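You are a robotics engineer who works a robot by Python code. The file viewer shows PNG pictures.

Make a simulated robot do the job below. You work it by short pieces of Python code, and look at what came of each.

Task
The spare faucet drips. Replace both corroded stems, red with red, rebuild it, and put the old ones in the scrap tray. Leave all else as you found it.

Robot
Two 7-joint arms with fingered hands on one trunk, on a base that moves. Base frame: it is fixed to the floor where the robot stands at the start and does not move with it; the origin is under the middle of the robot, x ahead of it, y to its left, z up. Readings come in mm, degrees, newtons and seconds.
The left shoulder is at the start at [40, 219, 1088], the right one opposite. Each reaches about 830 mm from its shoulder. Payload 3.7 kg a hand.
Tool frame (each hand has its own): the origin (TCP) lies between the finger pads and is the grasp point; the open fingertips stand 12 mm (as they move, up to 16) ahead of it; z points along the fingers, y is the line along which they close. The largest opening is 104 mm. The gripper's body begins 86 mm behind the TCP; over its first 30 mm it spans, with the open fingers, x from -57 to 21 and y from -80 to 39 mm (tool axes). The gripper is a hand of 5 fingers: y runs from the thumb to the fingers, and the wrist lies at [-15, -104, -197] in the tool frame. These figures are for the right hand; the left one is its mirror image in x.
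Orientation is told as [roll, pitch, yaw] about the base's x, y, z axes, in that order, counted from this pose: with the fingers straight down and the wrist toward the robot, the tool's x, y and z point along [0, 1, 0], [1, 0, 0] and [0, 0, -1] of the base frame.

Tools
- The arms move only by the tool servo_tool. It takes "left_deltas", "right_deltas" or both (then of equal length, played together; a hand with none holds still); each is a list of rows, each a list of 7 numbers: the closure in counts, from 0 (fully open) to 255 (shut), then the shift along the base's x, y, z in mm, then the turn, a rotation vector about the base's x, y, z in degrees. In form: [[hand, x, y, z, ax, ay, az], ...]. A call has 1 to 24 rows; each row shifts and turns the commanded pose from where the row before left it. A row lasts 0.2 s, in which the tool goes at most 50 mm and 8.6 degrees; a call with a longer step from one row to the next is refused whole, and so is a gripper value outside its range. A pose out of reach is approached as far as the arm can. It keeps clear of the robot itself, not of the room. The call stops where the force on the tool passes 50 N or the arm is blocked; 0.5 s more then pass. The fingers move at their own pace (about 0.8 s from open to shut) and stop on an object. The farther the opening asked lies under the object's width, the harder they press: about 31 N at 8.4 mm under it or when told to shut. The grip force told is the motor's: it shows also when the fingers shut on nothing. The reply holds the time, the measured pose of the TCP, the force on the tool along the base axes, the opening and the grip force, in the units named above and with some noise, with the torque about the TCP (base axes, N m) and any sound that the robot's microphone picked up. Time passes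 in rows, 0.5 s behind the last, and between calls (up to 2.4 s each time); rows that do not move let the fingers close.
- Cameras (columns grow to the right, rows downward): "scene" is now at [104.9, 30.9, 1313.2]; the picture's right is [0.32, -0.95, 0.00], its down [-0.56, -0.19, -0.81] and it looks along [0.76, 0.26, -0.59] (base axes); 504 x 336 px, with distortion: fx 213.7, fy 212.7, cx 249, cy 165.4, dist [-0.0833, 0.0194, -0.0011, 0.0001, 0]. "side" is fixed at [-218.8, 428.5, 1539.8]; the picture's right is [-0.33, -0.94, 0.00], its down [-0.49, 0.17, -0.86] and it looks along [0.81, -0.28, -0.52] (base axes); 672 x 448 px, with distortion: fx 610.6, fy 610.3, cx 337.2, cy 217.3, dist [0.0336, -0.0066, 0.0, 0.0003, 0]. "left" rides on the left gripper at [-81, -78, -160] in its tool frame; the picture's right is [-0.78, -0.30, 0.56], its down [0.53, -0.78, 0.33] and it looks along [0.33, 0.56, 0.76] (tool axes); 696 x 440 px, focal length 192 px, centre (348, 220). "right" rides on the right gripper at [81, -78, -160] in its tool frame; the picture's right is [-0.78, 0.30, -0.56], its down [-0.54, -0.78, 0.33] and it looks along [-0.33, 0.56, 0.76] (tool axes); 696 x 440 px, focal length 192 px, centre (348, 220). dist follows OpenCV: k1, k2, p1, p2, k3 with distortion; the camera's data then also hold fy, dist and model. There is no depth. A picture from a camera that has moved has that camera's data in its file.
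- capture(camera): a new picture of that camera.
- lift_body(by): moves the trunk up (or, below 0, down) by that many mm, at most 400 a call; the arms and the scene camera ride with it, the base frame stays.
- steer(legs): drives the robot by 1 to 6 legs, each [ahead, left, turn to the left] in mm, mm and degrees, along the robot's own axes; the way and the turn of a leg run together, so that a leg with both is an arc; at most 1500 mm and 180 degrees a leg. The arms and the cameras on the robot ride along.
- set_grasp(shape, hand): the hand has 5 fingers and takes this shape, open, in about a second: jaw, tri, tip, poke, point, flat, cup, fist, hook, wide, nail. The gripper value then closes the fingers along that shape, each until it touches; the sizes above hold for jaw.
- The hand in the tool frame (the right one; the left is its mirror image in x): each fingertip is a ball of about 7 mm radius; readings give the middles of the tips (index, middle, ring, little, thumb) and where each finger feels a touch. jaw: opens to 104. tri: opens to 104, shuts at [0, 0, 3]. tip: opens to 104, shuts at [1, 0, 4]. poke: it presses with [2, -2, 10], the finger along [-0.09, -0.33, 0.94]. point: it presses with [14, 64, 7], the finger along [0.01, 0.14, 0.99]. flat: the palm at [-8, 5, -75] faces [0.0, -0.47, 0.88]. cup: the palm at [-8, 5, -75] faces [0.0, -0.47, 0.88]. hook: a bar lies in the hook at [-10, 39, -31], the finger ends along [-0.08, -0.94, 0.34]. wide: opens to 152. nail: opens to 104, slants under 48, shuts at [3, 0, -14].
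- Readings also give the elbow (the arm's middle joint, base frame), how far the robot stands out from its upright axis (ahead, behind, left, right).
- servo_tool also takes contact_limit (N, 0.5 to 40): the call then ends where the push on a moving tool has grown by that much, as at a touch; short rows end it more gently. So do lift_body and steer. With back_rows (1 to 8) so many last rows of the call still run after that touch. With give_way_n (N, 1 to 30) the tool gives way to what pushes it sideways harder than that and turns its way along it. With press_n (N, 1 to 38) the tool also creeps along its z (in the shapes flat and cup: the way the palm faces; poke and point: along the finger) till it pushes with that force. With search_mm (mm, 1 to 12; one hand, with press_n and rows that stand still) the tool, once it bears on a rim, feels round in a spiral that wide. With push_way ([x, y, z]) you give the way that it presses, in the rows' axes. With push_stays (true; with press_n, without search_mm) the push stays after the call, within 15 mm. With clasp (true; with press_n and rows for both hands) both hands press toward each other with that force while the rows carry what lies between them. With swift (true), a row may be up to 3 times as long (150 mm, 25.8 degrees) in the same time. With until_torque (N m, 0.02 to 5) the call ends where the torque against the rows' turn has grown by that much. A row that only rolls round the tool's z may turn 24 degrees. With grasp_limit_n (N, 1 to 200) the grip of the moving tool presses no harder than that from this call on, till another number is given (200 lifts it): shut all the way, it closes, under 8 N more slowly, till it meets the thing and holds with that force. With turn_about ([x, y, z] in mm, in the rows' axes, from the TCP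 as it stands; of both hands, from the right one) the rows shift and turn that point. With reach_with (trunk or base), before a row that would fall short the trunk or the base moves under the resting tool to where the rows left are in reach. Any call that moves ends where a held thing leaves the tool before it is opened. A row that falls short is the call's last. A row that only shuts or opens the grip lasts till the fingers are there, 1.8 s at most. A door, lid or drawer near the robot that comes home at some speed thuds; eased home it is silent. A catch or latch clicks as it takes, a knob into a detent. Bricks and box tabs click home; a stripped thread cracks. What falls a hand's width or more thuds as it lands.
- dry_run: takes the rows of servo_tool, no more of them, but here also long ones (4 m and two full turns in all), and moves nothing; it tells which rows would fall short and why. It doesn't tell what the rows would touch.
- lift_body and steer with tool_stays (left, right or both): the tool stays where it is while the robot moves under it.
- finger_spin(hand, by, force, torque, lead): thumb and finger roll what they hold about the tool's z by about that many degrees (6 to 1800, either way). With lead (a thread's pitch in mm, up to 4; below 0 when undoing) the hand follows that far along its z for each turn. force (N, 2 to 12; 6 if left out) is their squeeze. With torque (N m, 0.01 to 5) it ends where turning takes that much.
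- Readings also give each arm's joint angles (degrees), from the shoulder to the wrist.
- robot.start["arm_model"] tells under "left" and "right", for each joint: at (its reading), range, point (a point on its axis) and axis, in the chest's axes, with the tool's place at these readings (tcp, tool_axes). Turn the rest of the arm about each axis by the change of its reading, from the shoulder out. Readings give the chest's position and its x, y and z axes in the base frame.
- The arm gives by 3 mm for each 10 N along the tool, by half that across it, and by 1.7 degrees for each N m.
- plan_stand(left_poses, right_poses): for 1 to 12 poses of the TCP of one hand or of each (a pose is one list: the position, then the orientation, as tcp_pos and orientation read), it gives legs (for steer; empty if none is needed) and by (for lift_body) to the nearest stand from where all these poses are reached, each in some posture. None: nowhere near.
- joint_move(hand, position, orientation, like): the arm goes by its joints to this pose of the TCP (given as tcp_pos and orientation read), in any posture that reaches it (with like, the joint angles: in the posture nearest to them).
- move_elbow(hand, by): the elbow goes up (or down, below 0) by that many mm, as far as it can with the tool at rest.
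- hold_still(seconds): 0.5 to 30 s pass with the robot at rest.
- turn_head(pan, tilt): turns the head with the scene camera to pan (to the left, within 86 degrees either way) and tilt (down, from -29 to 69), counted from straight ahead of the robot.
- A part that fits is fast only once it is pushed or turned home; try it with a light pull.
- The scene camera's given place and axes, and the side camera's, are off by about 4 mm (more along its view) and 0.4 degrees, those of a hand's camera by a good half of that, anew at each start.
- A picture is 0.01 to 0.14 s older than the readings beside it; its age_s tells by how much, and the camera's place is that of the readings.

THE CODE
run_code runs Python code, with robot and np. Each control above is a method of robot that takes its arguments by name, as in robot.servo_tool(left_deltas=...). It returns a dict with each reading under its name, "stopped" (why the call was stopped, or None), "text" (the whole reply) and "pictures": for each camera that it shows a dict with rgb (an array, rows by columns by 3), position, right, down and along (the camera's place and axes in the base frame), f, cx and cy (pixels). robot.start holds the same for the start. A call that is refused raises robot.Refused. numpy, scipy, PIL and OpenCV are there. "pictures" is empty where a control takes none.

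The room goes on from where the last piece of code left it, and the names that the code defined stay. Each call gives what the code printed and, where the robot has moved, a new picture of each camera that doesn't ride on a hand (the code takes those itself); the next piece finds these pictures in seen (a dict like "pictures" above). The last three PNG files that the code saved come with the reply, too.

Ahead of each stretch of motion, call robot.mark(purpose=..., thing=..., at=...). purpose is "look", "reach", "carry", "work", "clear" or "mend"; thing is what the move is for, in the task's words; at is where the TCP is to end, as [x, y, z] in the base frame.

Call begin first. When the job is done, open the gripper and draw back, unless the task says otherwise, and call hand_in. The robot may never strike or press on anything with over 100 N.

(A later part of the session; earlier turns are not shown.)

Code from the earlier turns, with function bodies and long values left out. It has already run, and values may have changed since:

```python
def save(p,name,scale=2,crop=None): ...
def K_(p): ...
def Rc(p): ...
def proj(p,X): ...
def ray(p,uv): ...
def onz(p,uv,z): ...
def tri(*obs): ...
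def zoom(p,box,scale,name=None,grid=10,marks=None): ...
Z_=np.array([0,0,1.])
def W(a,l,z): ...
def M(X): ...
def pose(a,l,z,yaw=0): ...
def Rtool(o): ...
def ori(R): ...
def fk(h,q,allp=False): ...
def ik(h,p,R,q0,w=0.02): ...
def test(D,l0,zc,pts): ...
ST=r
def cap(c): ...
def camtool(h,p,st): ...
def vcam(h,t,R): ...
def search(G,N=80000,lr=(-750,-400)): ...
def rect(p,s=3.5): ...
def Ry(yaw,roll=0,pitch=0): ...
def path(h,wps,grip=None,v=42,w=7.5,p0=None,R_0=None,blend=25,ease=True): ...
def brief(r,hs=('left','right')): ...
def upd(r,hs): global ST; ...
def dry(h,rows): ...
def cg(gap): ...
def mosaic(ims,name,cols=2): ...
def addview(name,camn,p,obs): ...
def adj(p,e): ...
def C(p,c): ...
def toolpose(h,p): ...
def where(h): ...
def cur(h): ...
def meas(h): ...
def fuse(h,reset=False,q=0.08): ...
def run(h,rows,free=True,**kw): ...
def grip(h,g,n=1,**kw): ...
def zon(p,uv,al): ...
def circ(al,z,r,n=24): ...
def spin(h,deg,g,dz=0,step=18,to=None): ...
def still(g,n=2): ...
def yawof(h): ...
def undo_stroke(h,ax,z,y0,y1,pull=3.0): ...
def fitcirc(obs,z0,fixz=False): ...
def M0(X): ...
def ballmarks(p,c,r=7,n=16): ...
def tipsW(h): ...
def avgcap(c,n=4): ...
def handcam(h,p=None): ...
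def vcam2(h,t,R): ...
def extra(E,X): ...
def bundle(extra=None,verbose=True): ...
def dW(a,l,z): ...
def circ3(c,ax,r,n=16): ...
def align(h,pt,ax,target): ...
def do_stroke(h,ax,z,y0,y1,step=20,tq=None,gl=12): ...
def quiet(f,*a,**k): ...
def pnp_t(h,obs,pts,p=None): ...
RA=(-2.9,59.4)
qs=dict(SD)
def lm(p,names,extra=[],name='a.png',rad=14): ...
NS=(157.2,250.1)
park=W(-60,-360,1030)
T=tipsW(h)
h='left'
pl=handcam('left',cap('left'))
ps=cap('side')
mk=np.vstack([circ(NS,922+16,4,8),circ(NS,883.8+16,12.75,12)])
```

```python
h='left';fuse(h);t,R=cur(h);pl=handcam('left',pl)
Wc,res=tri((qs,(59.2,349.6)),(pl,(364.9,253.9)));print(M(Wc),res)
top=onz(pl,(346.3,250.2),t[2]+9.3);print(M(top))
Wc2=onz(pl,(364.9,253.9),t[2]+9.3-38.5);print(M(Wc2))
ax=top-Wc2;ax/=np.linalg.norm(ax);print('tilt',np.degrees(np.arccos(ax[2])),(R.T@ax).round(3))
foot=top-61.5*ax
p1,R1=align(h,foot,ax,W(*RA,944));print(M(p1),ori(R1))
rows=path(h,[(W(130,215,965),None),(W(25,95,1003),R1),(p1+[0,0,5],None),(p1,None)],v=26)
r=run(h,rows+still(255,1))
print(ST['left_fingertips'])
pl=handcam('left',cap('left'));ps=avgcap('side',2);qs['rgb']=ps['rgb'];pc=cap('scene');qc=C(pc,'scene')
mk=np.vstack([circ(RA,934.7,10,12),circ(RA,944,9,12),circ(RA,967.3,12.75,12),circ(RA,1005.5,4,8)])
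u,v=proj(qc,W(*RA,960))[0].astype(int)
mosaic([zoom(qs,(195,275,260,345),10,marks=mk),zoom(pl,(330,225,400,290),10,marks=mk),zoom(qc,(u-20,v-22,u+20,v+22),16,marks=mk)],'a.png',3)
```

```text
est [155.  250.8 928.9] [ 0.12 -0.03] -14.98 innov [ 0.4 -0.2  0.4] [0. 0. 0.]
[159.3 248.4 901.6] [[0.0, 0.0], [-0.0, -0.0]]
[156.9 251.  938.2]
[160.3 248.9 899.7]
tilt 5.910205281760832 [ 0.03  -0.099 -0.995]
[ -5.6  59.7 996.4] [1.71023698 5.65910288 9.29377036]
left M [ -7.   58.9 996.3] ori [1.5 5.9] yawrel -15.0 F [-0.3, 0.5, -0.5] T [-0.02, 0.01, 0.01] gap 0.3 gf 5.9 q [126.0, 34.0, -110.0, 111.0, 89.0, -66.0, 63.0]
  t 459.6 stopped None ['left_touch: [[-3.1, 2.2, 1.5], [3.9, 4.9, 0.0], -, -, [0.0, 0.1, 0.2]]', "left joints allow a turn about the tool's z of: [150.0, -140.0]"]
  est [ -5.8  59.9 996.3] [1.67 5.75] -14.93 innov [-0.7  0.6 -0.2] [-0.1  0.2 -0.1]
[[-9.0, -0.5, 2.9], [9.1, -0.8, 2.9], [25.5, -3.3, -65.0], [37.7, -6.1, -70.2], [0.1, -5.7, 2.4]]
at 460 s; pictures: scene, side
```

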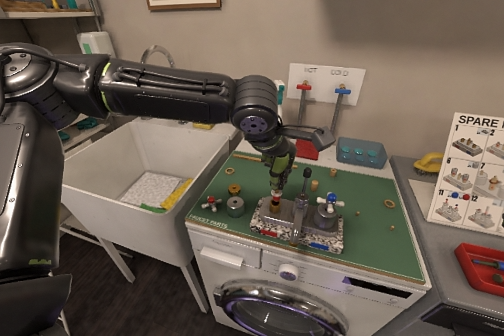

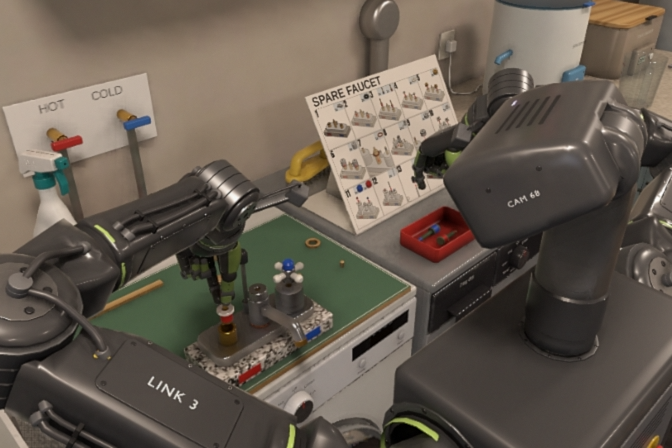

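```python
mosaic([zoom(qs,(195,275,260,345),10,marks=mk),zoom(pl,(330,225,400,290),10,marks=mk),zoom(qc,(u-20,v-22,u+20,v+22),16,marks=mk)],'c.png',2)
```

```text
at 460 s; pictures: c.png
```

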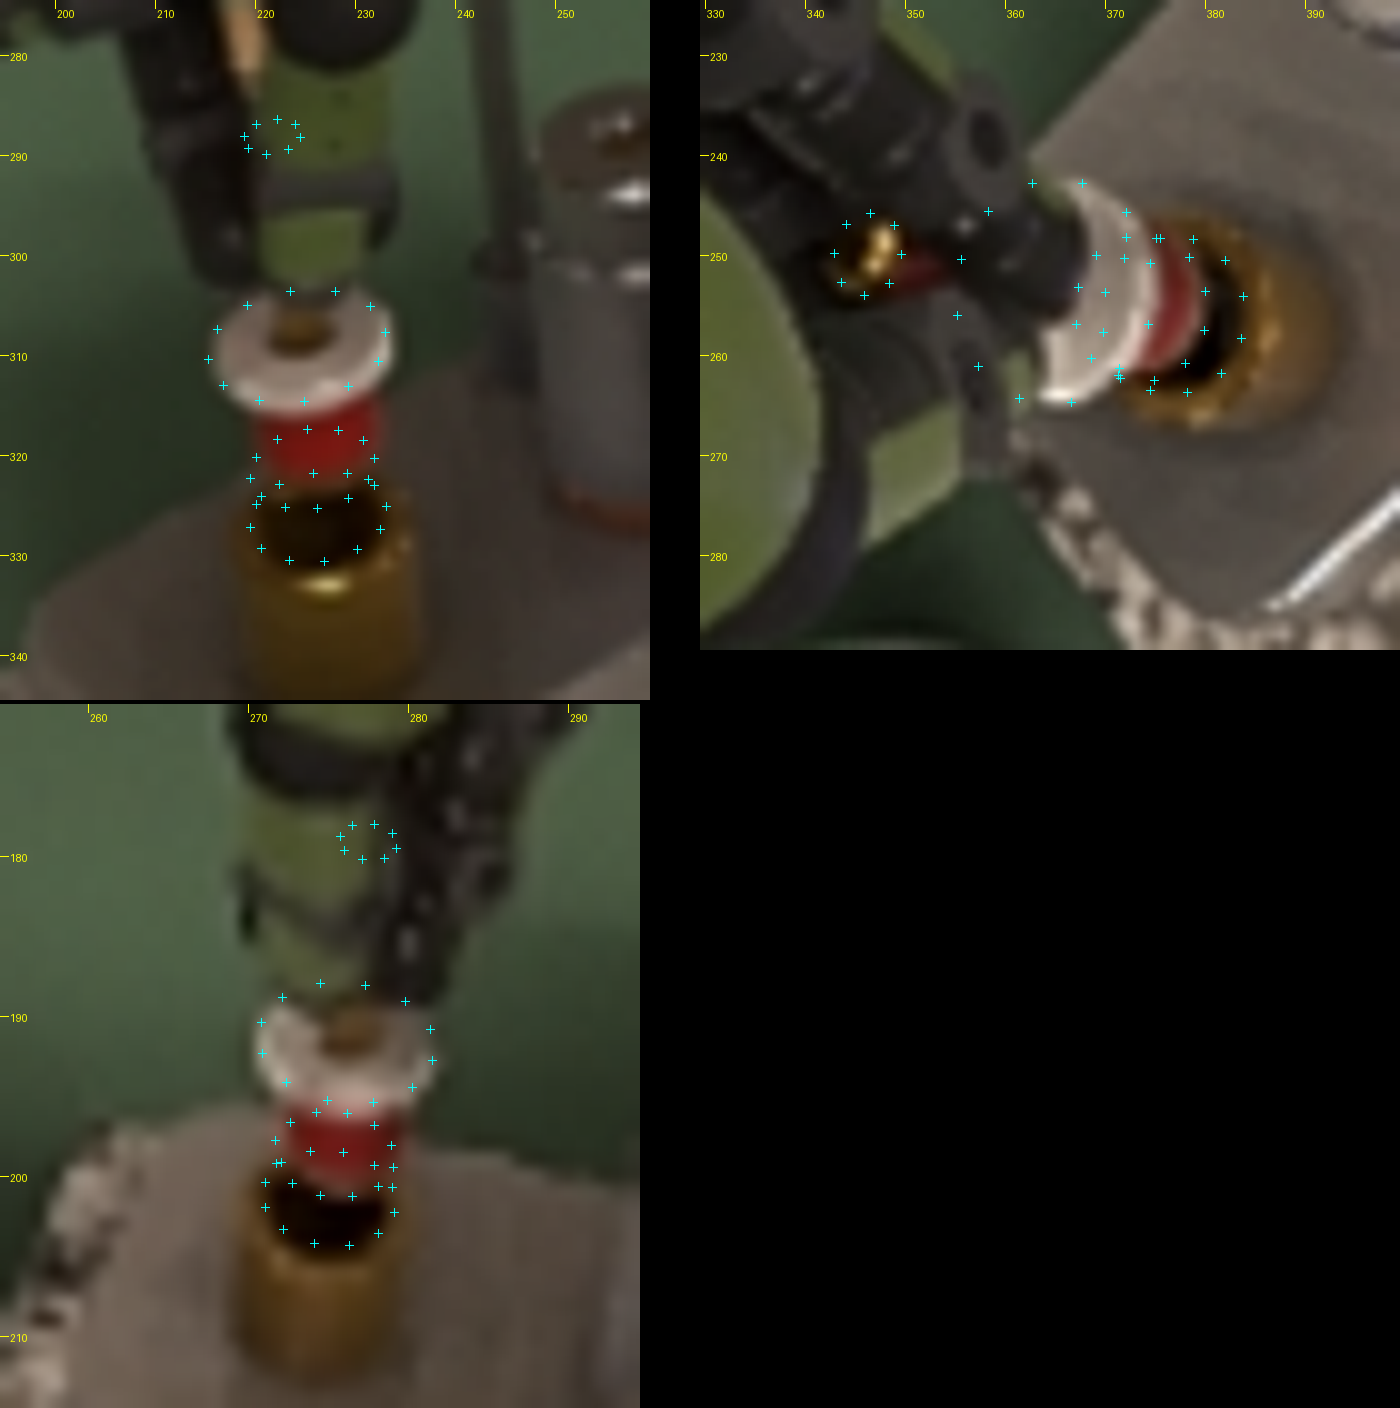

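```python
h='left'
rows=[[255,*dW(0.1,0.7,-2.5),0,0,0],[255,*dW(0.1,0.4,-2.5),0,0,0]]+[[255,0,0,-1.5,0,0,0]]*6+[[255,0,0,-2.5,0,0,0]]*5+[[255,0,0,-1.0,0,0,0]]*6
r=run(h,rows,free=False,contact_limit=2)
print(ST['left_fingertips'])
pl=handcam('left',cap('left'));ps=avgcap('side',2);qs['rgb']=ps['rgb'];pc=cap('scene');qc=C(pc,'scene')
mk=np.vstack([circ(RA,937.5,12.75,12),circ(RA,976,4,8)])
mosaic([zoom(qs,(195,285,260,355),10,marks=mk),zoom(pl,(330,225,400,290),10,marks=mk),zoom(qc,(u-20,v-17,u+20,v+27),16,marks=mk)],'c.png',2)
```

```text
left M [ -6.6  58.9 983.8] ori [1.6 5.9] yawrel -15.1 F [-0.8, 0.7, 0.2] T [-0.01, -0.03, 0.04] gap 0.3 gf 6.5 q [125.0, 34.0, -111.0, 112.0, 87.0, -65.0, 64.0]
  t 461.9 stopped stopped in row 9 (left hand): the force on the tool changed by as much as was asked; the commanded pose now lies on the row's line, as far along as the tool got ['left_touch: [[-3.6, 2.7, -1.1], [3.7, 3.2, -0.2], -, -, [-0.6, -1.2, 1.7]]', "left joints allow a turn about the tool's z of: [160.0, -150.0]", "stopped in row 9 (left hand): the force on the tool changed by as much as was asked; the commanded pose now lies on the row's line, as far along as the tool got"]
  est [ -6.3  60.8 983.8] [1.66 5.91] -14.98 innov [-0.7 -0.2 20. ] [-0.   0.2 -0.1]
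[[-9.0, -0.5, 2.9], [9.1, -0.8, 2.9], [25.5, -3.3, -65.0], [37.7, -6.1, -70.2], [-0.5, -7.0, 2.2]]
at 462 s; pictures: scene, side, c.png
```

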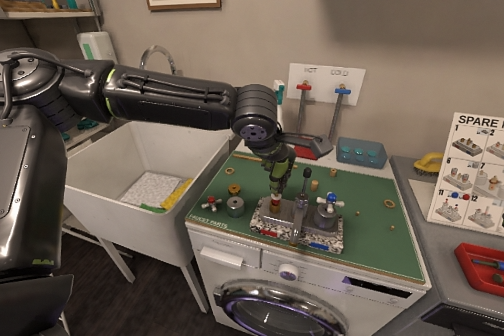

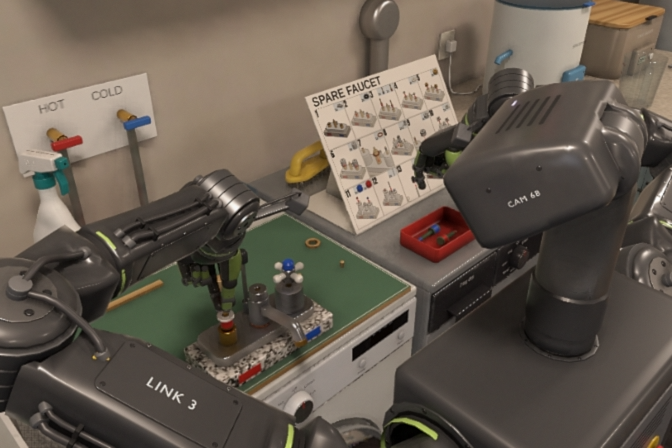

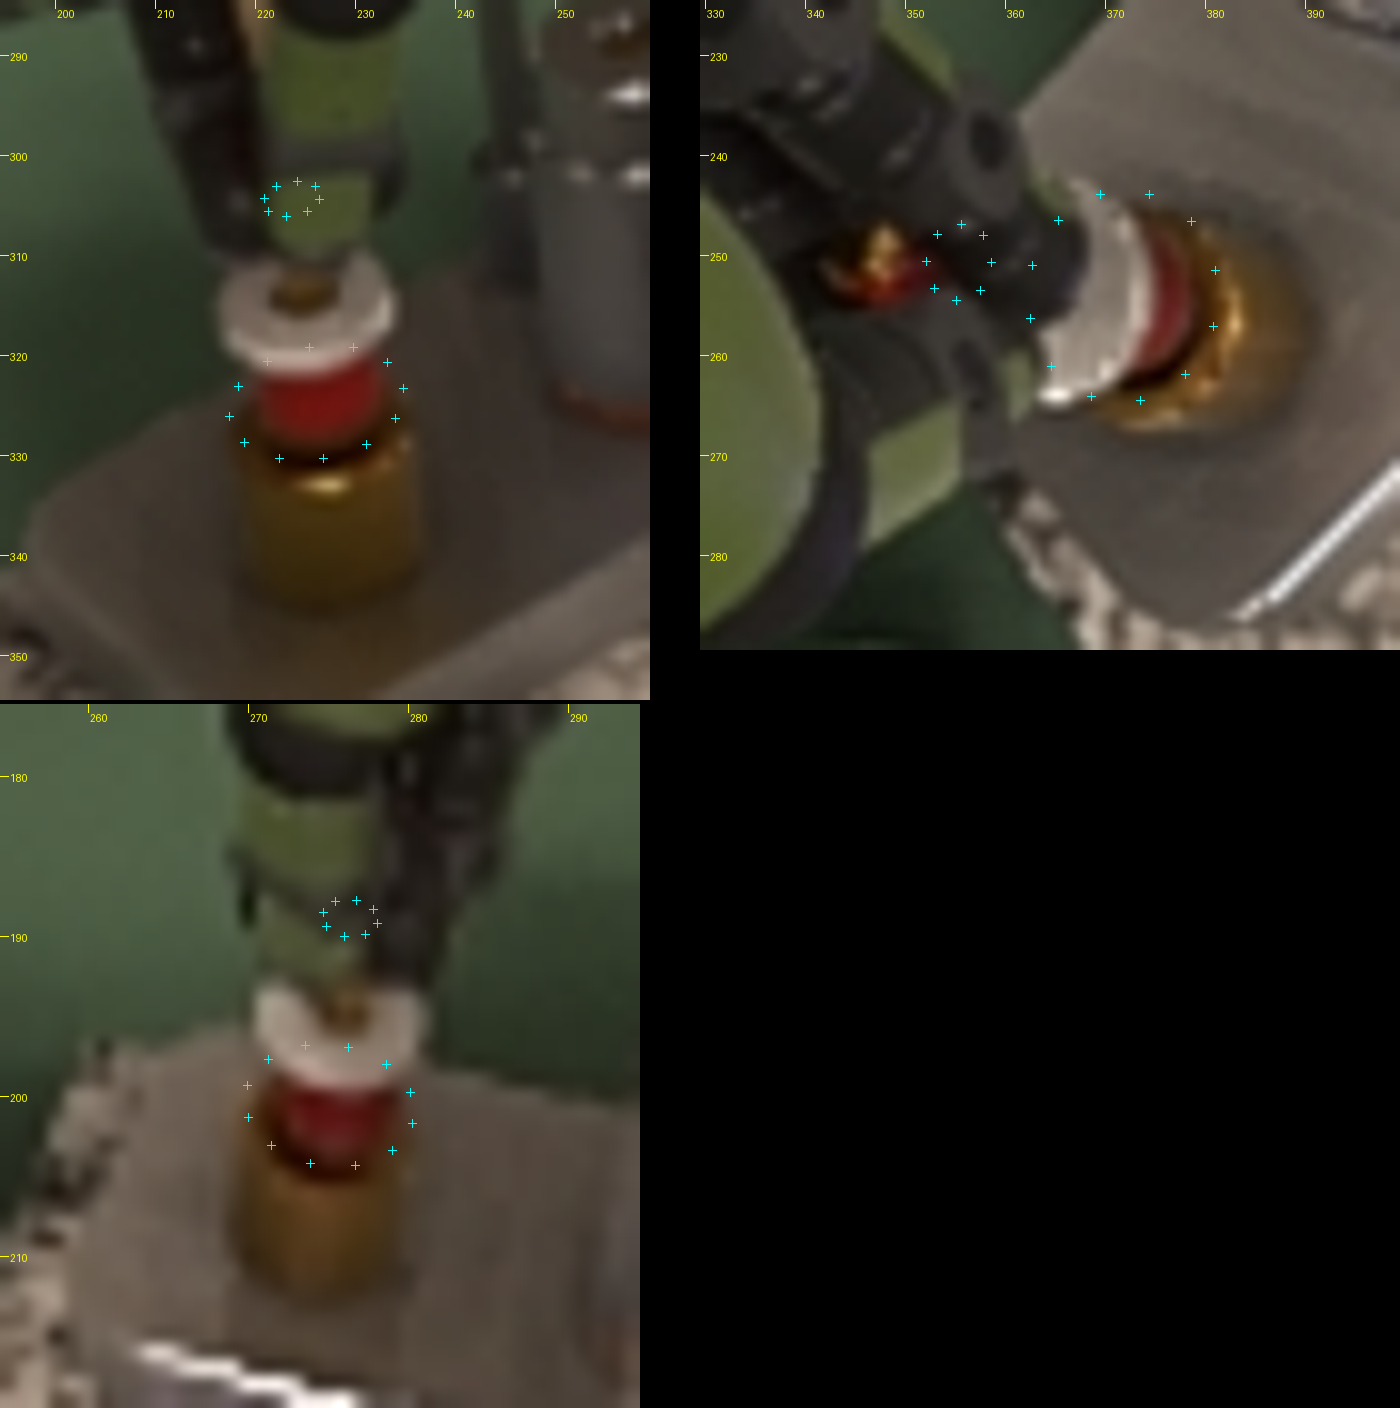

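```python
h='left'
rows=[[255,*dW(-0.7,1.0,0.4),0,0,0],[255,*dW(-0.3,0.4,-0.4),0,0,0]]+[[255,0,0,-1.2,0,0,0]]*3+[[255,0,0,-2.4,0,0,0]]*4+[[255,0,0,-1.0,0,0,0]]*7
r=run(h,rows,free=False,contact_limit=2.5)
print(ST['left_fingertips'])
pl=handcam('left',cap('left'));ps=avgcap('side',2);qs['rgb']=ps['rgb'];pc=cap('scene');qc=C(pc,'scene')
mosaic([zoom(qs,(195,285,260,355),10,marks=mk),zoom(pl,(330,225,400,290),10,marks=mk),zoom(qc,(u-20,v-17,u+20,v+27),16,marks=mk)],'c.png',2)
```

```text
left M [ -6.9  60.8 964.2] ori [1.9 5.5] yawrel -14.9 F [0.1, -0.2, 1.4] T [0.01, 0.01, 0.0] gap 0.3 gf 5.8 q [123.0, 34.0, -112.0, 114.0, 84.0, -64.0, 66.0]
  t 465.5 stopped None ['left_touch: [[-4.6, 2.7, -0.9], [4.3, 3.5, -0.4], -, -, [-0.2, -0.8, 0.6]]', "left joints allow a turn about the tool's z of: [190.0, -150.0]"]
  cmd [ -7.3  62.2 963.6] meas [ -6.8  61.7 964.3]
[[-9.0, -0.5, 2.9], [9.1, -0.8, 2.9], [25.5, -3.3, -65.0], [37.7, -6.1, -70.2], [-0.2, -5.8, 1.5]]
at 466 s; pictures: scene, side, c.png
```

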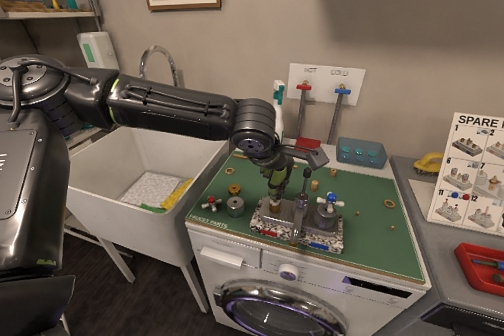

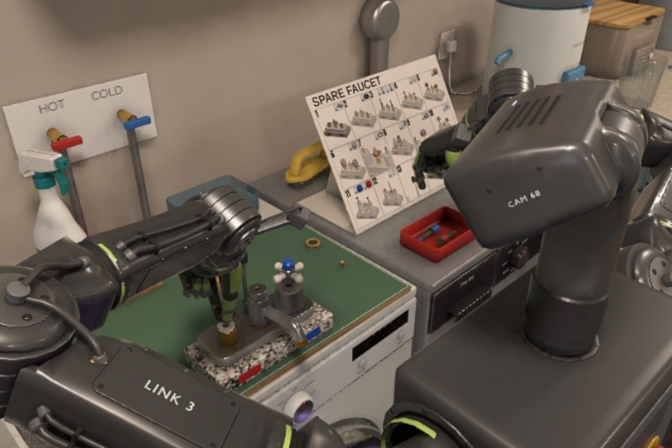

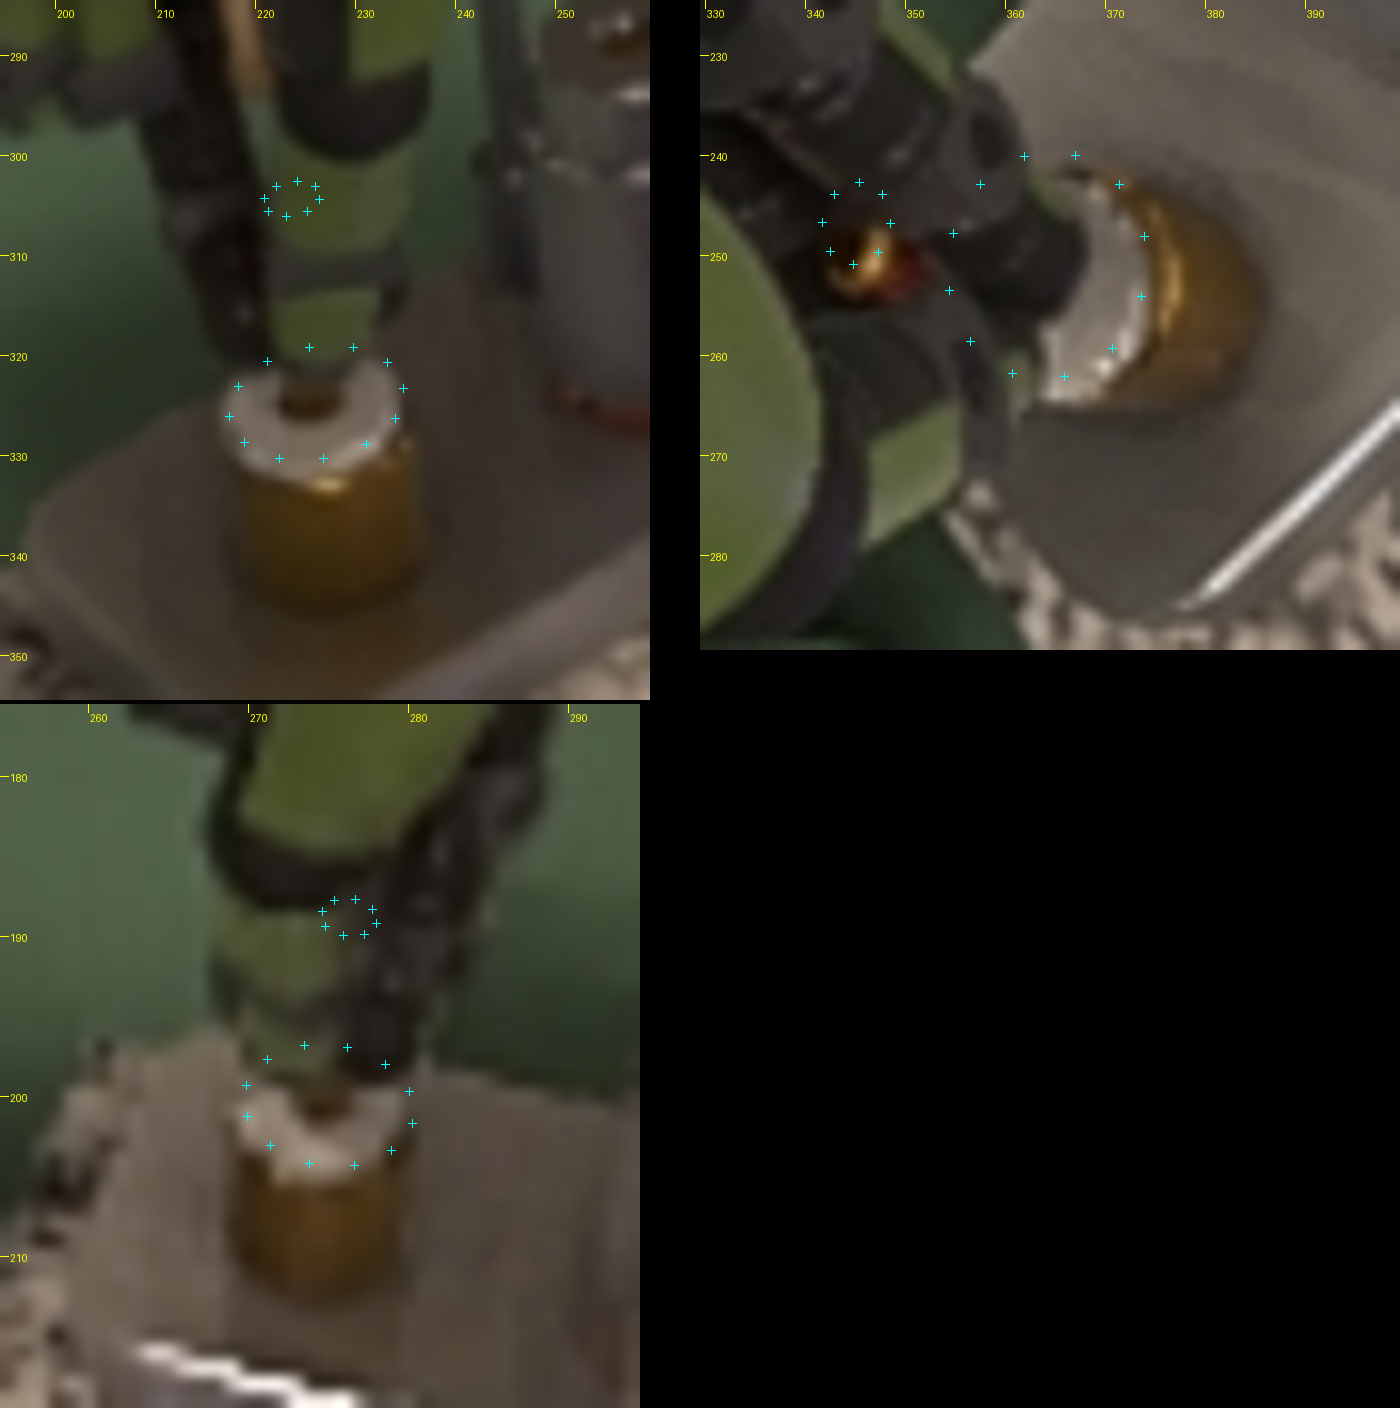

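```python
h='left';t,R=cur(h)
up=t.copy();up[2]=1000
robot.mark(purpose='clear',thing='new red stem',at=up.round(0).tolist())
rows=[[255,*dW(0.6,-0.9,-0.4),0,0,0],[cg(14),0,0,0,0,0,0],[cg(28),0,0,0,0,0,0]]
r=run(h,rows,free=False);t,R=cur(h)
hov=W(70.3,196.9,897)
robot.mark(purpose='reach',thing='red side packing nut',at=W(70.3,196.9,875).round(0).tolist())
rows=path(h,[(t+[0,0,34],None),(W(15,95,995),Ry(-17)),(W(66,188,935),Ry(-22)),(hov,None)],grip=lambda s:cg(30+16*s),v=30)
r=run(h,rows+still(cg(46),1))
pl=handcam('left',avgcap('left',3));ps=avgcap('side',3);qs['rgb']=ps['rgb']
mk=np.vstack([circ(RA,937.5,12.75,12),circ(RA,976,4,8)])
mk2=np.vstack([circ((70.5,197),877,17.75,18),circ((70.5,197),877,4.5,8)])
mosaic([zoom(qs,(195,285,260,355),10,marks=mk),zoom(pl,(330,220,400,290),10,marks=mk2),zoom(qs,(90,345,160,415),10,marks=mk2)],'c.png',2)
```

```text
left M [ -6.   61.3 962.4] ori [1.9 5.6] yawrel -14.9 F [-0.4, 0.3, -0.4] T [-0.04, -0.03, -0.02] gap 27.9 gf 0.0 q [123.0, 34.0, -112.0, 113.0, 84.0, -64.0, 66.0]
  t 467.1 stopped None ['left_mean force: [0.1, 0.16, -0.17]', 'right_mean force: [-0.05, 0.02, 0.12]', "left joints allow a turn about the tool's z of: [190.0, -150.0]"]
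  cmd [ -6.7  61.3 963.2] meas [ -6.2  62.6 962.7]
left M [ 72.4 197.9 897.2] ori [0. 0.] yawrel -22.0 F [0.6, 1.4, 0.3] T [0.03, 0.01, 0.02] gap 45.4 gf 0.0 q [111.0, 53.0, -116.0, 103.0, 80.0, -46.0, 34.0]
  t 469.5 stopped None ["left joints allow a turn about the tool's z of: [130.0, -170.0]"]
  est [ 71.3 197.2 897. ] [-0.01 -0.03] -22.0 innov [1.9 0.6 0. ] [-0.  -0.1 -0. ]
at 470 s; pictures: scene, side, c.png
```

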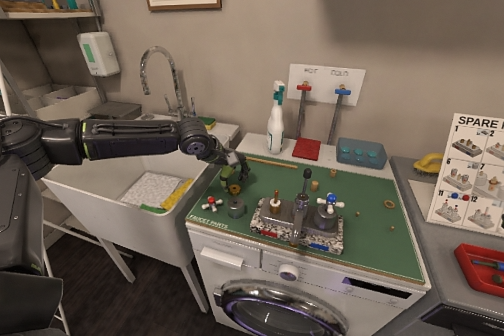

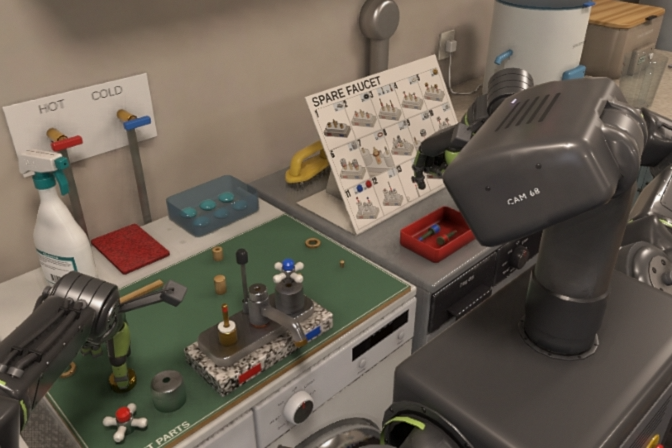

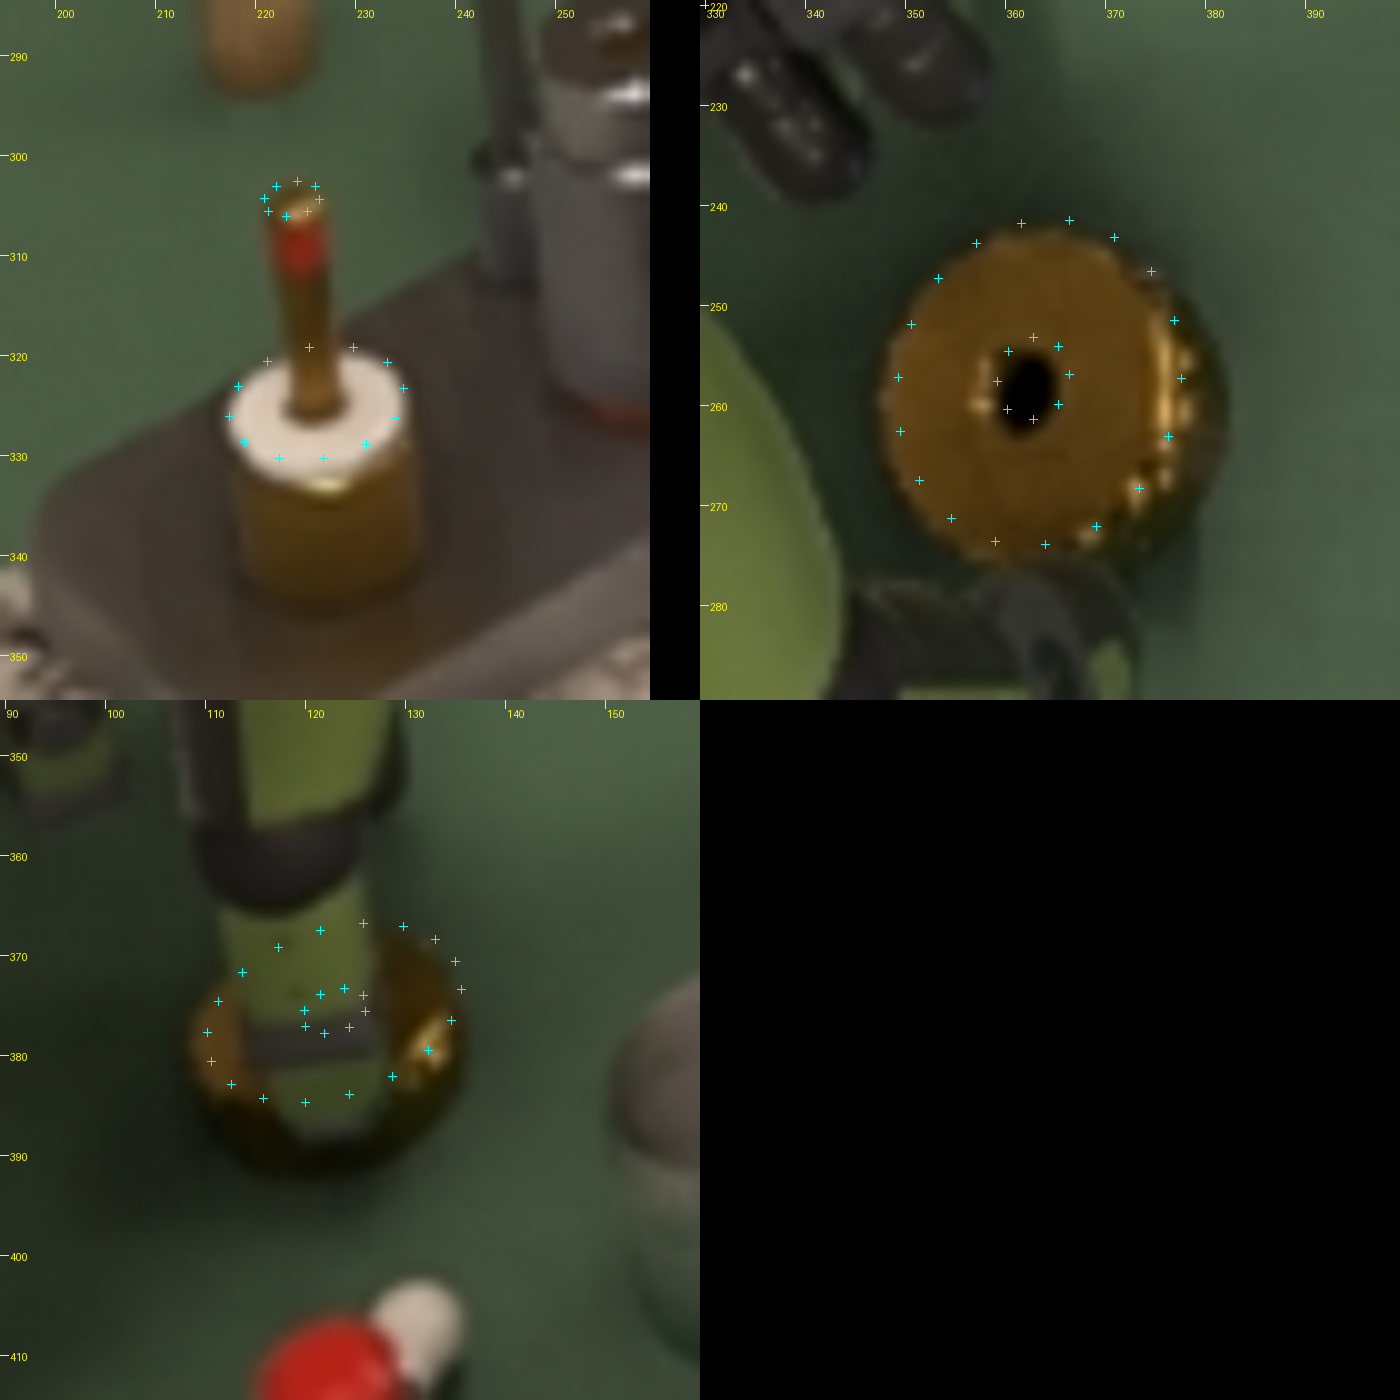

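```python
h='left';t,R=cur(h)
N=onz(pl,(361.6,259.0),877);print(M(N))
tgt=N-0.6*R[:,1];tgt[2]=875
r=run(h,path(h,[(tgt,None)],grip=cg(43),v=8),free=False,contact_limit=3)
pl=handcam('left',cap('left'))
N2=N.copy()
zoom(pl,(320,215,395,290),10,'c.png',marks=np.vstack([circ3(N,Z_,17.75,18),circ3(N,Z_,4.5,8)]))
```

```text
[ 70.3 199.3 877. ]
left M [ 70.4 199.4 875.1] ori [0. 0.] yawrel -21.9 F [0.1, 0.2, 0.2] T [-0.01, -0.01, 0.0] gap 43.7 gf 0.1 q [108.0, 54.0, -117.0, 103.0, 77.0, -43.0, 35.0]
  t 471.0 stopped None ["left joints allow a turn about the tool's z of: [160.0, -170.0]"]
  cmd [ 69.8 199.5 875. ] meas [ 70.6 199.7 874.9]
at 471 s; pictures: scene, side, c.png
```

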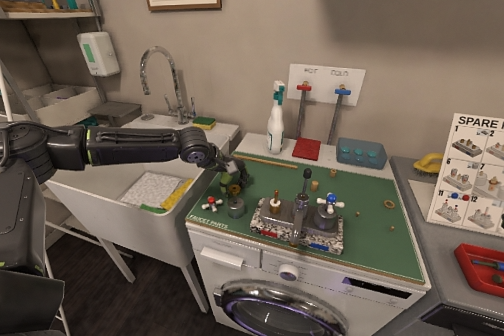

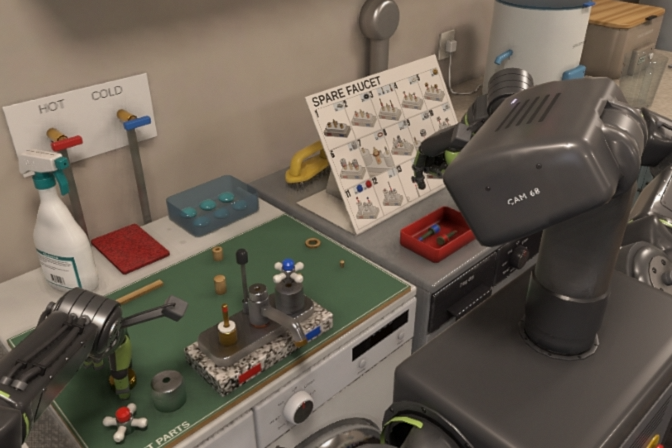

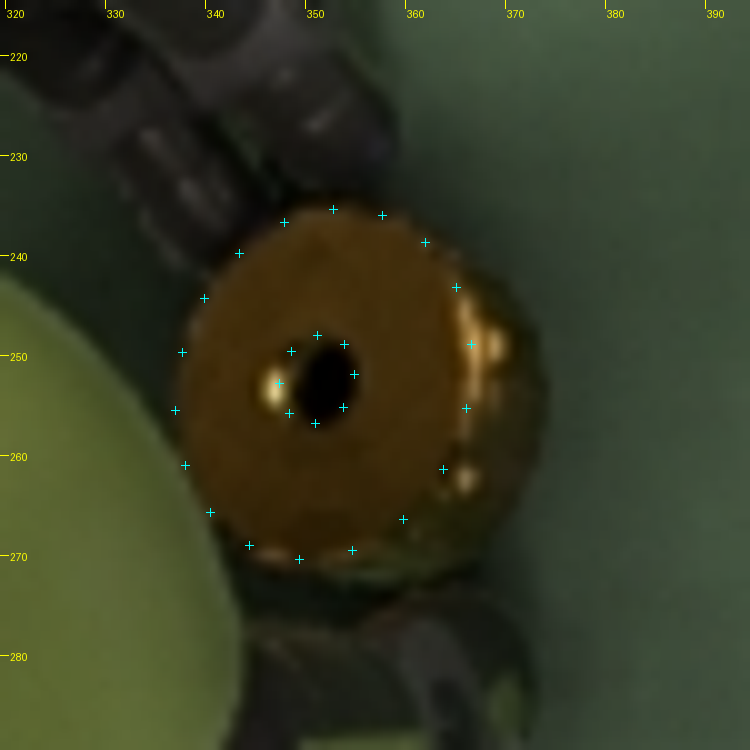

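```python
h='left'
r=grip(h,255,2,grasp_limit_n=10)
t,R=cur(h)
robot.mark(purpose='carry',thing='red side packing nut',at=W(*RA,944).round(0).tolist())
Rg=Ry(60);p=W(*RA,982)-0.6*Rg[:,1]
rows=path(h,[(t+[0,0,25],None),(W(50,165,975),Ry(5)),(W(8,80,1003),Ry(50)),(p+[0,0,18],Rg),(p,None)],v=28)
dry(h,rows)
r=run(h,rows+still(255,2))
pl=handcam('left',avgcap('left',3));ps=avgcap('side',3);qs['rgb']=ps['rgb'];pc=avgcap('scene',2);qc=C(pc,'scene')
mk=np.vstack([circ(RA,984,17.75,18),circ(RA,984,4.5,8),circ(RA,937.5,12.75,12)])
u,v=proj(qc,W(*RA,970))[0].astype(int)
mosaic([zoom(qs,(190,275,260,345),10,marks=mk),zoom(pl,(325,220,395,290),10,marks=mk),zoom(qc,(u-20,v-22,u+20,v+22),16,marks=mk)],'c.png',2)
```

```text
left M [ 70.1 199.6 875.1] ori [0. 0.] yawrel -22.0 F [0.2, 0.2, -0.6] T [-0.01, -0.02, 0.01] gap 31.1 gf 6.4 q [108.0, 54.0, -117.0, 103.0, 77.0, -43.0, 35.0]
  t 472.3 stopped None ['left_mean force: [0.15, -0.2, 0.15]', 'left_touch: [[-7.1, 15.5, 4.3], [7.2, 15.6, 4.3], -, -, [0.8, -17.4, 3.0]]', 'right_mean force: [-0.05, -0.1, 0.06]', "left joints allow a turn about the tool's z of: [160.0, -170.0]"]
  cmd [ 69.8 199.5 875. ] meas [ 70.3 200.  874.8]
every row is in reach
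left fingertips at the last pose, as now bent (base frame): [[500.0, 371.0, 977.0], [482.0, 373.0, 978.0], [463.0, 346.0, 1039.0], [452.0, 347.0, 1045.0], [487.0, 327.0, 978.0]]
left M [ -4.3  58.1 982.1] ori [ 0.2 -0.3] yawrel 60.0 F [0.0, 0.2, 0.0] T [-0.02, -0.01, -0.02] gap 30.3 gf 10.0 q [123.0, 12.0, -112.0, 97.0, 96.0, -101.0, 136.0]
  t 475.7 stopped None ['left_mean force: [0.54, 0.06, -0.65]', 'left_touch: [[-7.3, 15.6, 4.0], [7.3, 15.6, 4.0], -, -, [1.1, -17.3, 3.0]]', 'right_mean force: [-0.19, -0.39, 0.08]', "left joints allow a turn about the tool's z of: [280.0, -70.0]"]
  est [ -3.5  58.9 982.2] [ 0.11 -0.15] 60.0 innov [-0.7  0.   0.5] [0.4 0.2 0. ]
at 476 s; pictures: scene, side, c.png
```

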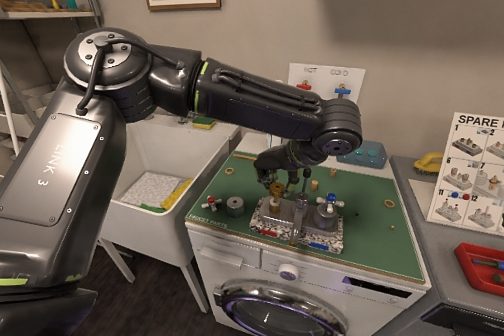

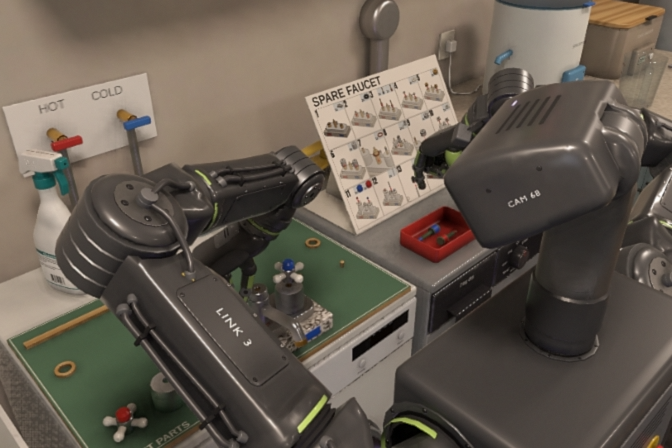

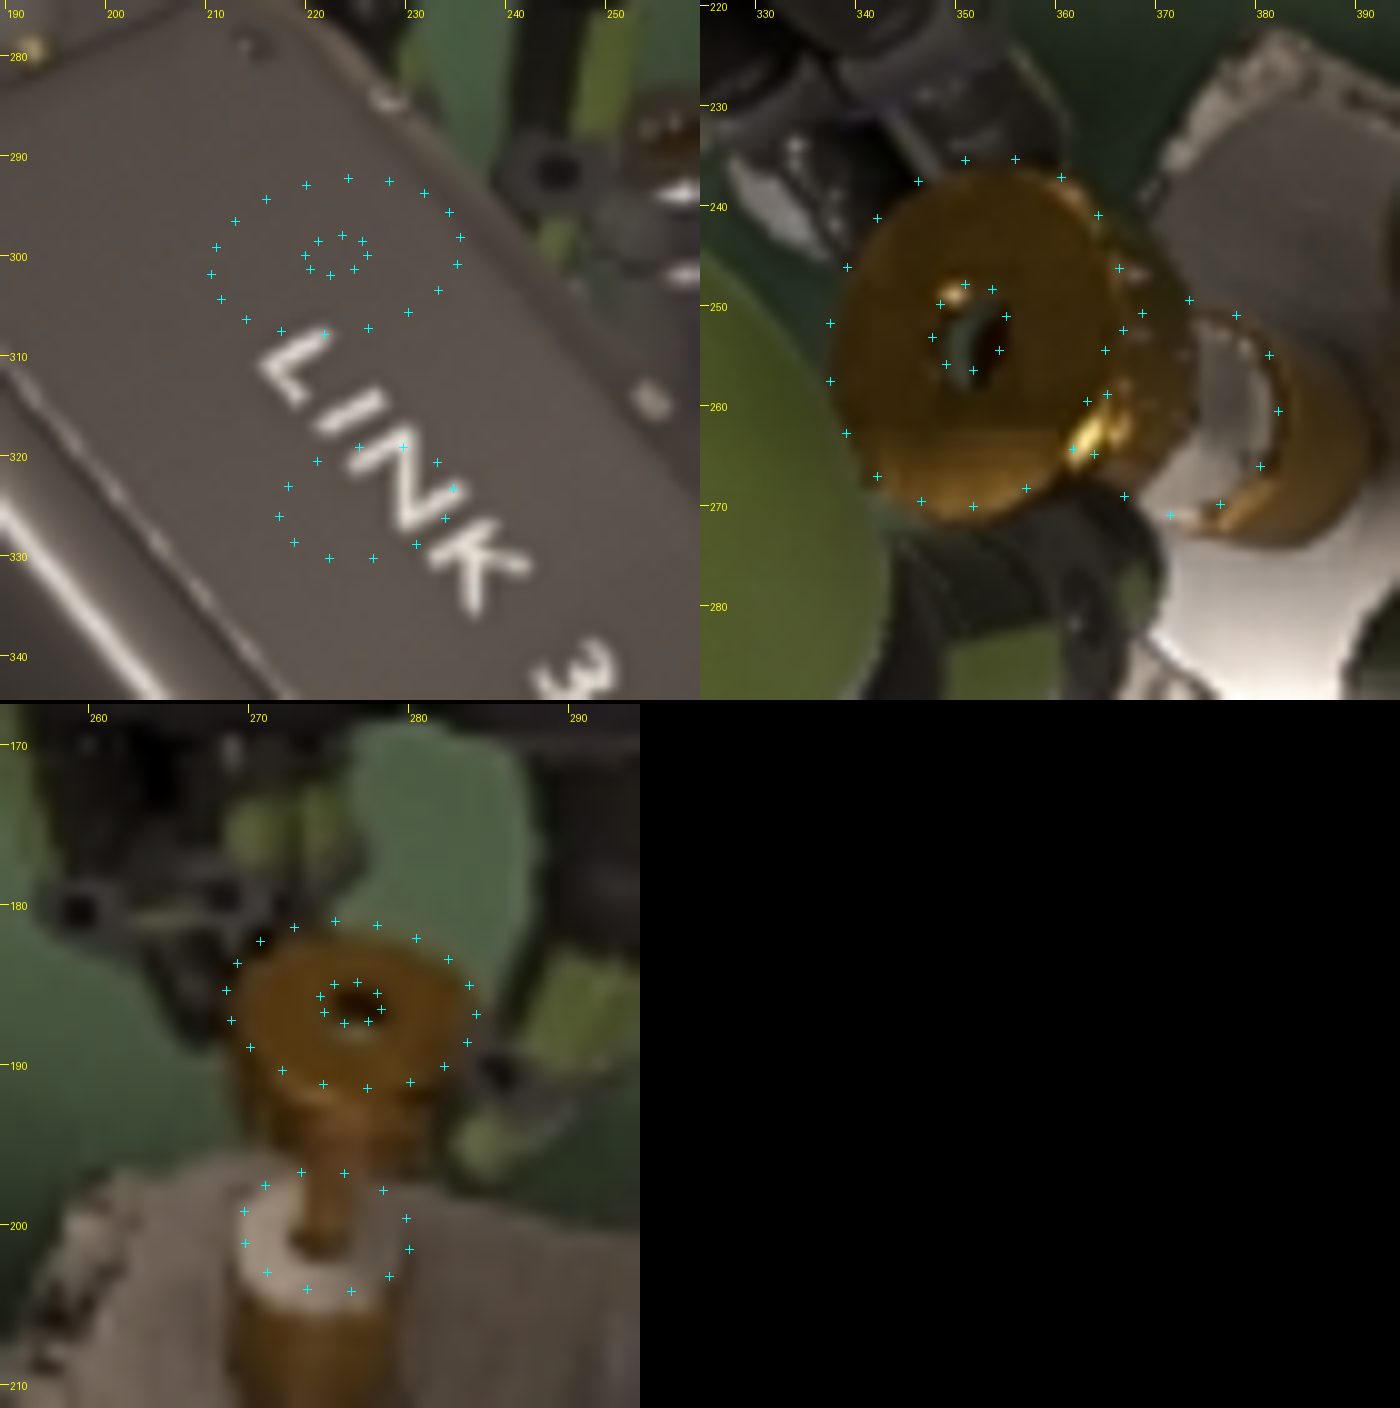

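```python
h='left'
rows=[[255,*dW(1.0,1.2,-1.5),0,0,0]]+[[255,0,0,-1.5,0,0,0]]*5+[[255,0,0,-4.5,0,0,0]]*5+[[255,0,0,-1.5,0,0,0]]*2+[[255,0,0,-1.0,0,0,0]]*7
r=run(h,rows,free=False,contact_limit=3)
pl=handcam('left',avgcap('left',2));pc=avgcap('scene',2);qc=C(pc,'scene')
t,R=cur(h)
mk=np.vstack([circ(RA,t[2]+2,17.75,18),circ(RA,976,4,8),circ(RA,910,13.2,12)])
u,v=proj(qc,W(*RA,950))[0].astype(int)
mosaic([zoom(pl,(320,220,390,290),10,marks=mk),zoom(qc,(u-20,v-22,u+20,v+22),16,marks=mk)],'c.png',2)
```

```text
left M [ -1.9  60.1 944.4] ori [ 0.2 -0.3] yawrel 60.0 F [0.3, 1.7, 0.9] T [0.02, 0.0, -0.05] gap 29.1 gf 10.7 q [120.0, 12.0, -114.0, 99.0, 93.0, -98.0, 139.0]
  t 480.2 stopped stopped in row 20 (left hand): the force on the tool changed by as much as was asked; the commanded pose now lies on the row's line, as far along as the tool got ['left_touch: [[-6.7, 15.6, 3.9], [7.7, 16.3, 3.9], -, -, [1.6, -17.8, 2.9]]', "left joints allow a turn about the tool's z of: [280.0, -70.0]", "stopped in row 20 (left hand): the force on the tool changed by as much as was asked; the commanded pose now lies on the row's line, as far along as the tool got"]
  est [ -2.7  61.1 944. ] [ 0.25 -0.36] 60.0 innov [-0.3  1.1  3.3] [ 0.2  0.1 -0. ]
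at 480 s; pictures: scene, side, c.png
```

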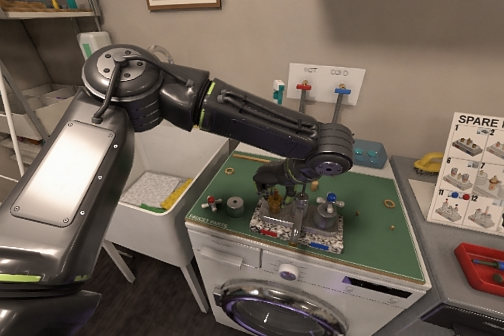

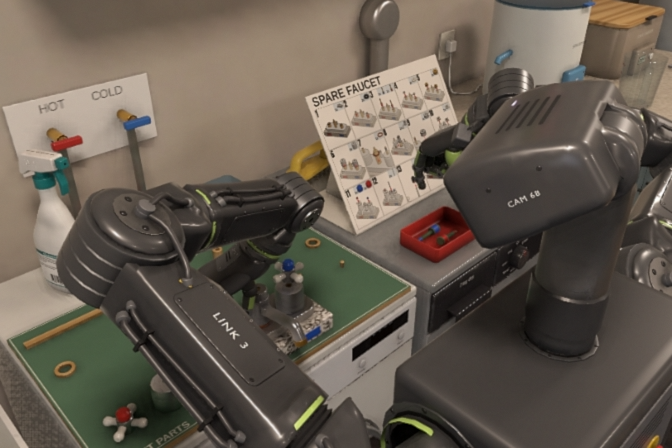

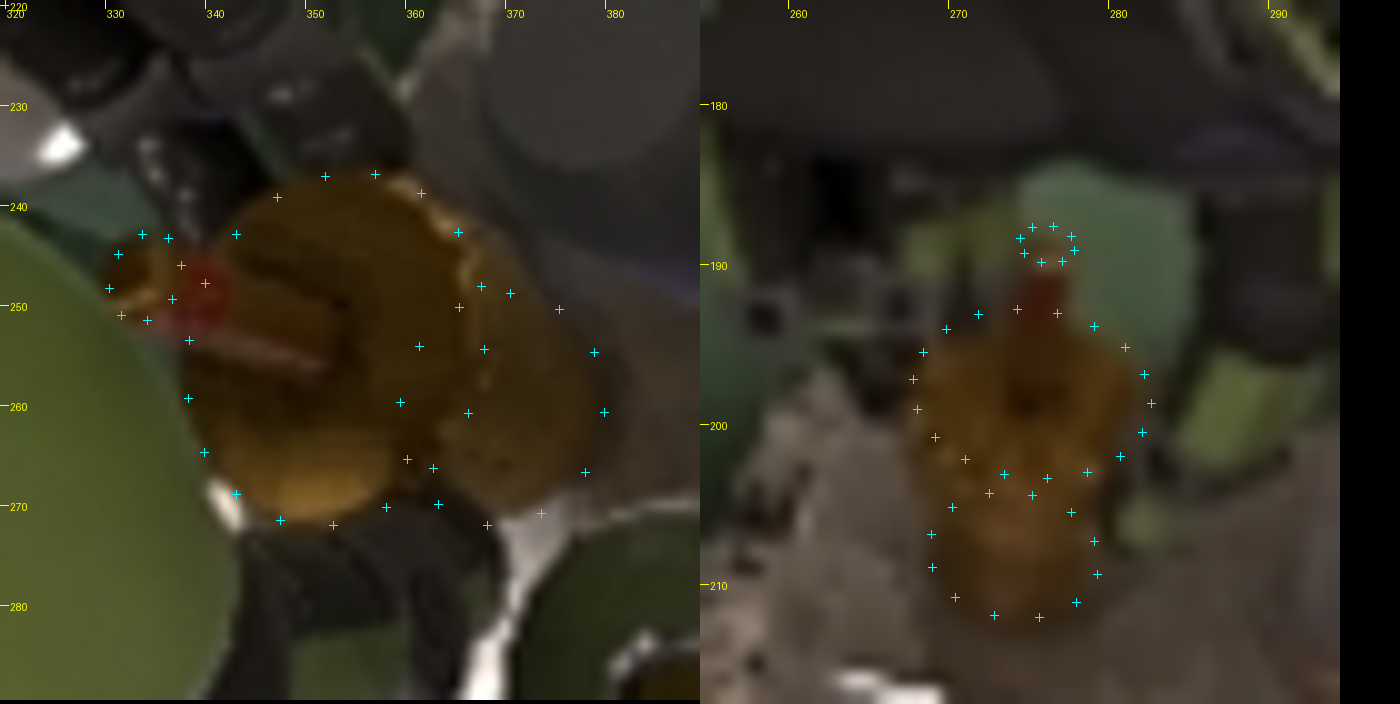

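```python
h='left';t,R=cur(h)
robot.mark(purpose='work',thing='red side packing nut',at=W(*RA,940).round(0).tolist())
rows=spin(h,-105,255,to=np.array(dW(-0.3,-0.8,0)),step=14)
r=run(h,rows,free=False,press_n=3)
print(r['text'][-500:])
pl=handcam('left',avgcap('left',2));pc=avgcap('scene',2);qc=C(pc,'scene');ps=avgcap('side',2);qs['rgb']=ps['rgb']
mk=np.vstack([circ(RA,943.5,17.75,18),circ(RA,976,4,8),circ(RA,910,13.2,12)])
u,v=proj(qc,W(*RA,950))[0].astype(int)
mosaic([zoom(qs,(190,290,260,360),10,marks=mk),zoom(pl,(320,220,390,290),10,marks=mk),zoom(qc,(u-20,v-22,u+20,v+22),16,marks=mk)],'c.png',2)
```

```text
left M [ -3.8  60.1 944. ] ori [ 0.2 -0.6] yawrel -44.8 F [0.5, 2.6, 2.7] T [0.01, 0.0, 0.0] gap 29.4 gf 9.6 q [113.0, 44.0, -108.0, 114.0, 87.0, -48.0, 30.0]
  t 482.4 stopped None ['left_touch: [[-6.8, 14.9, 3.9], [8.2, 16.8, 3.8], -, -, [1.1, -18.5, 3.5]]', "left joints allow a turn about the tool's z of: [180.0, -170.0]"]
  est [ -3.   60.1 943.2] [ 0.19 -0.59] -44.76 innov [-0.  -0.3 -0.8] [-0.1 -0.2  0.2]
, -55.4], [-35.2, -7.3, -62.3], [0.5, -38.4, 3.0]]
right_joint angles: [137.1, 79.8, -110.4, 123.1, -95.4, 80.4, -143.8]
right_elbow: [397.3, -354.7, 1138.1]
left joints allow a turn about the tool's z of: [180.0, -170.0]
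trunk travel left (down, up): [-322.0, 150.0]
robot x, y, heading: [93.6, 85.2, 24.0]
stands out: [526.0, 388.0, 494.0, 598.0]
chest position: [96.3, 87.6, 1082.9]
chest axes: [[0.9136, 0.4066, -0.001], [-0.4066, 0.9136, 0.0005], [0.0012, 0.0, 1.0]]
head pan, tilt: [18.6, 36.3]
at 482 s; pictures: scene, side, c.png
```

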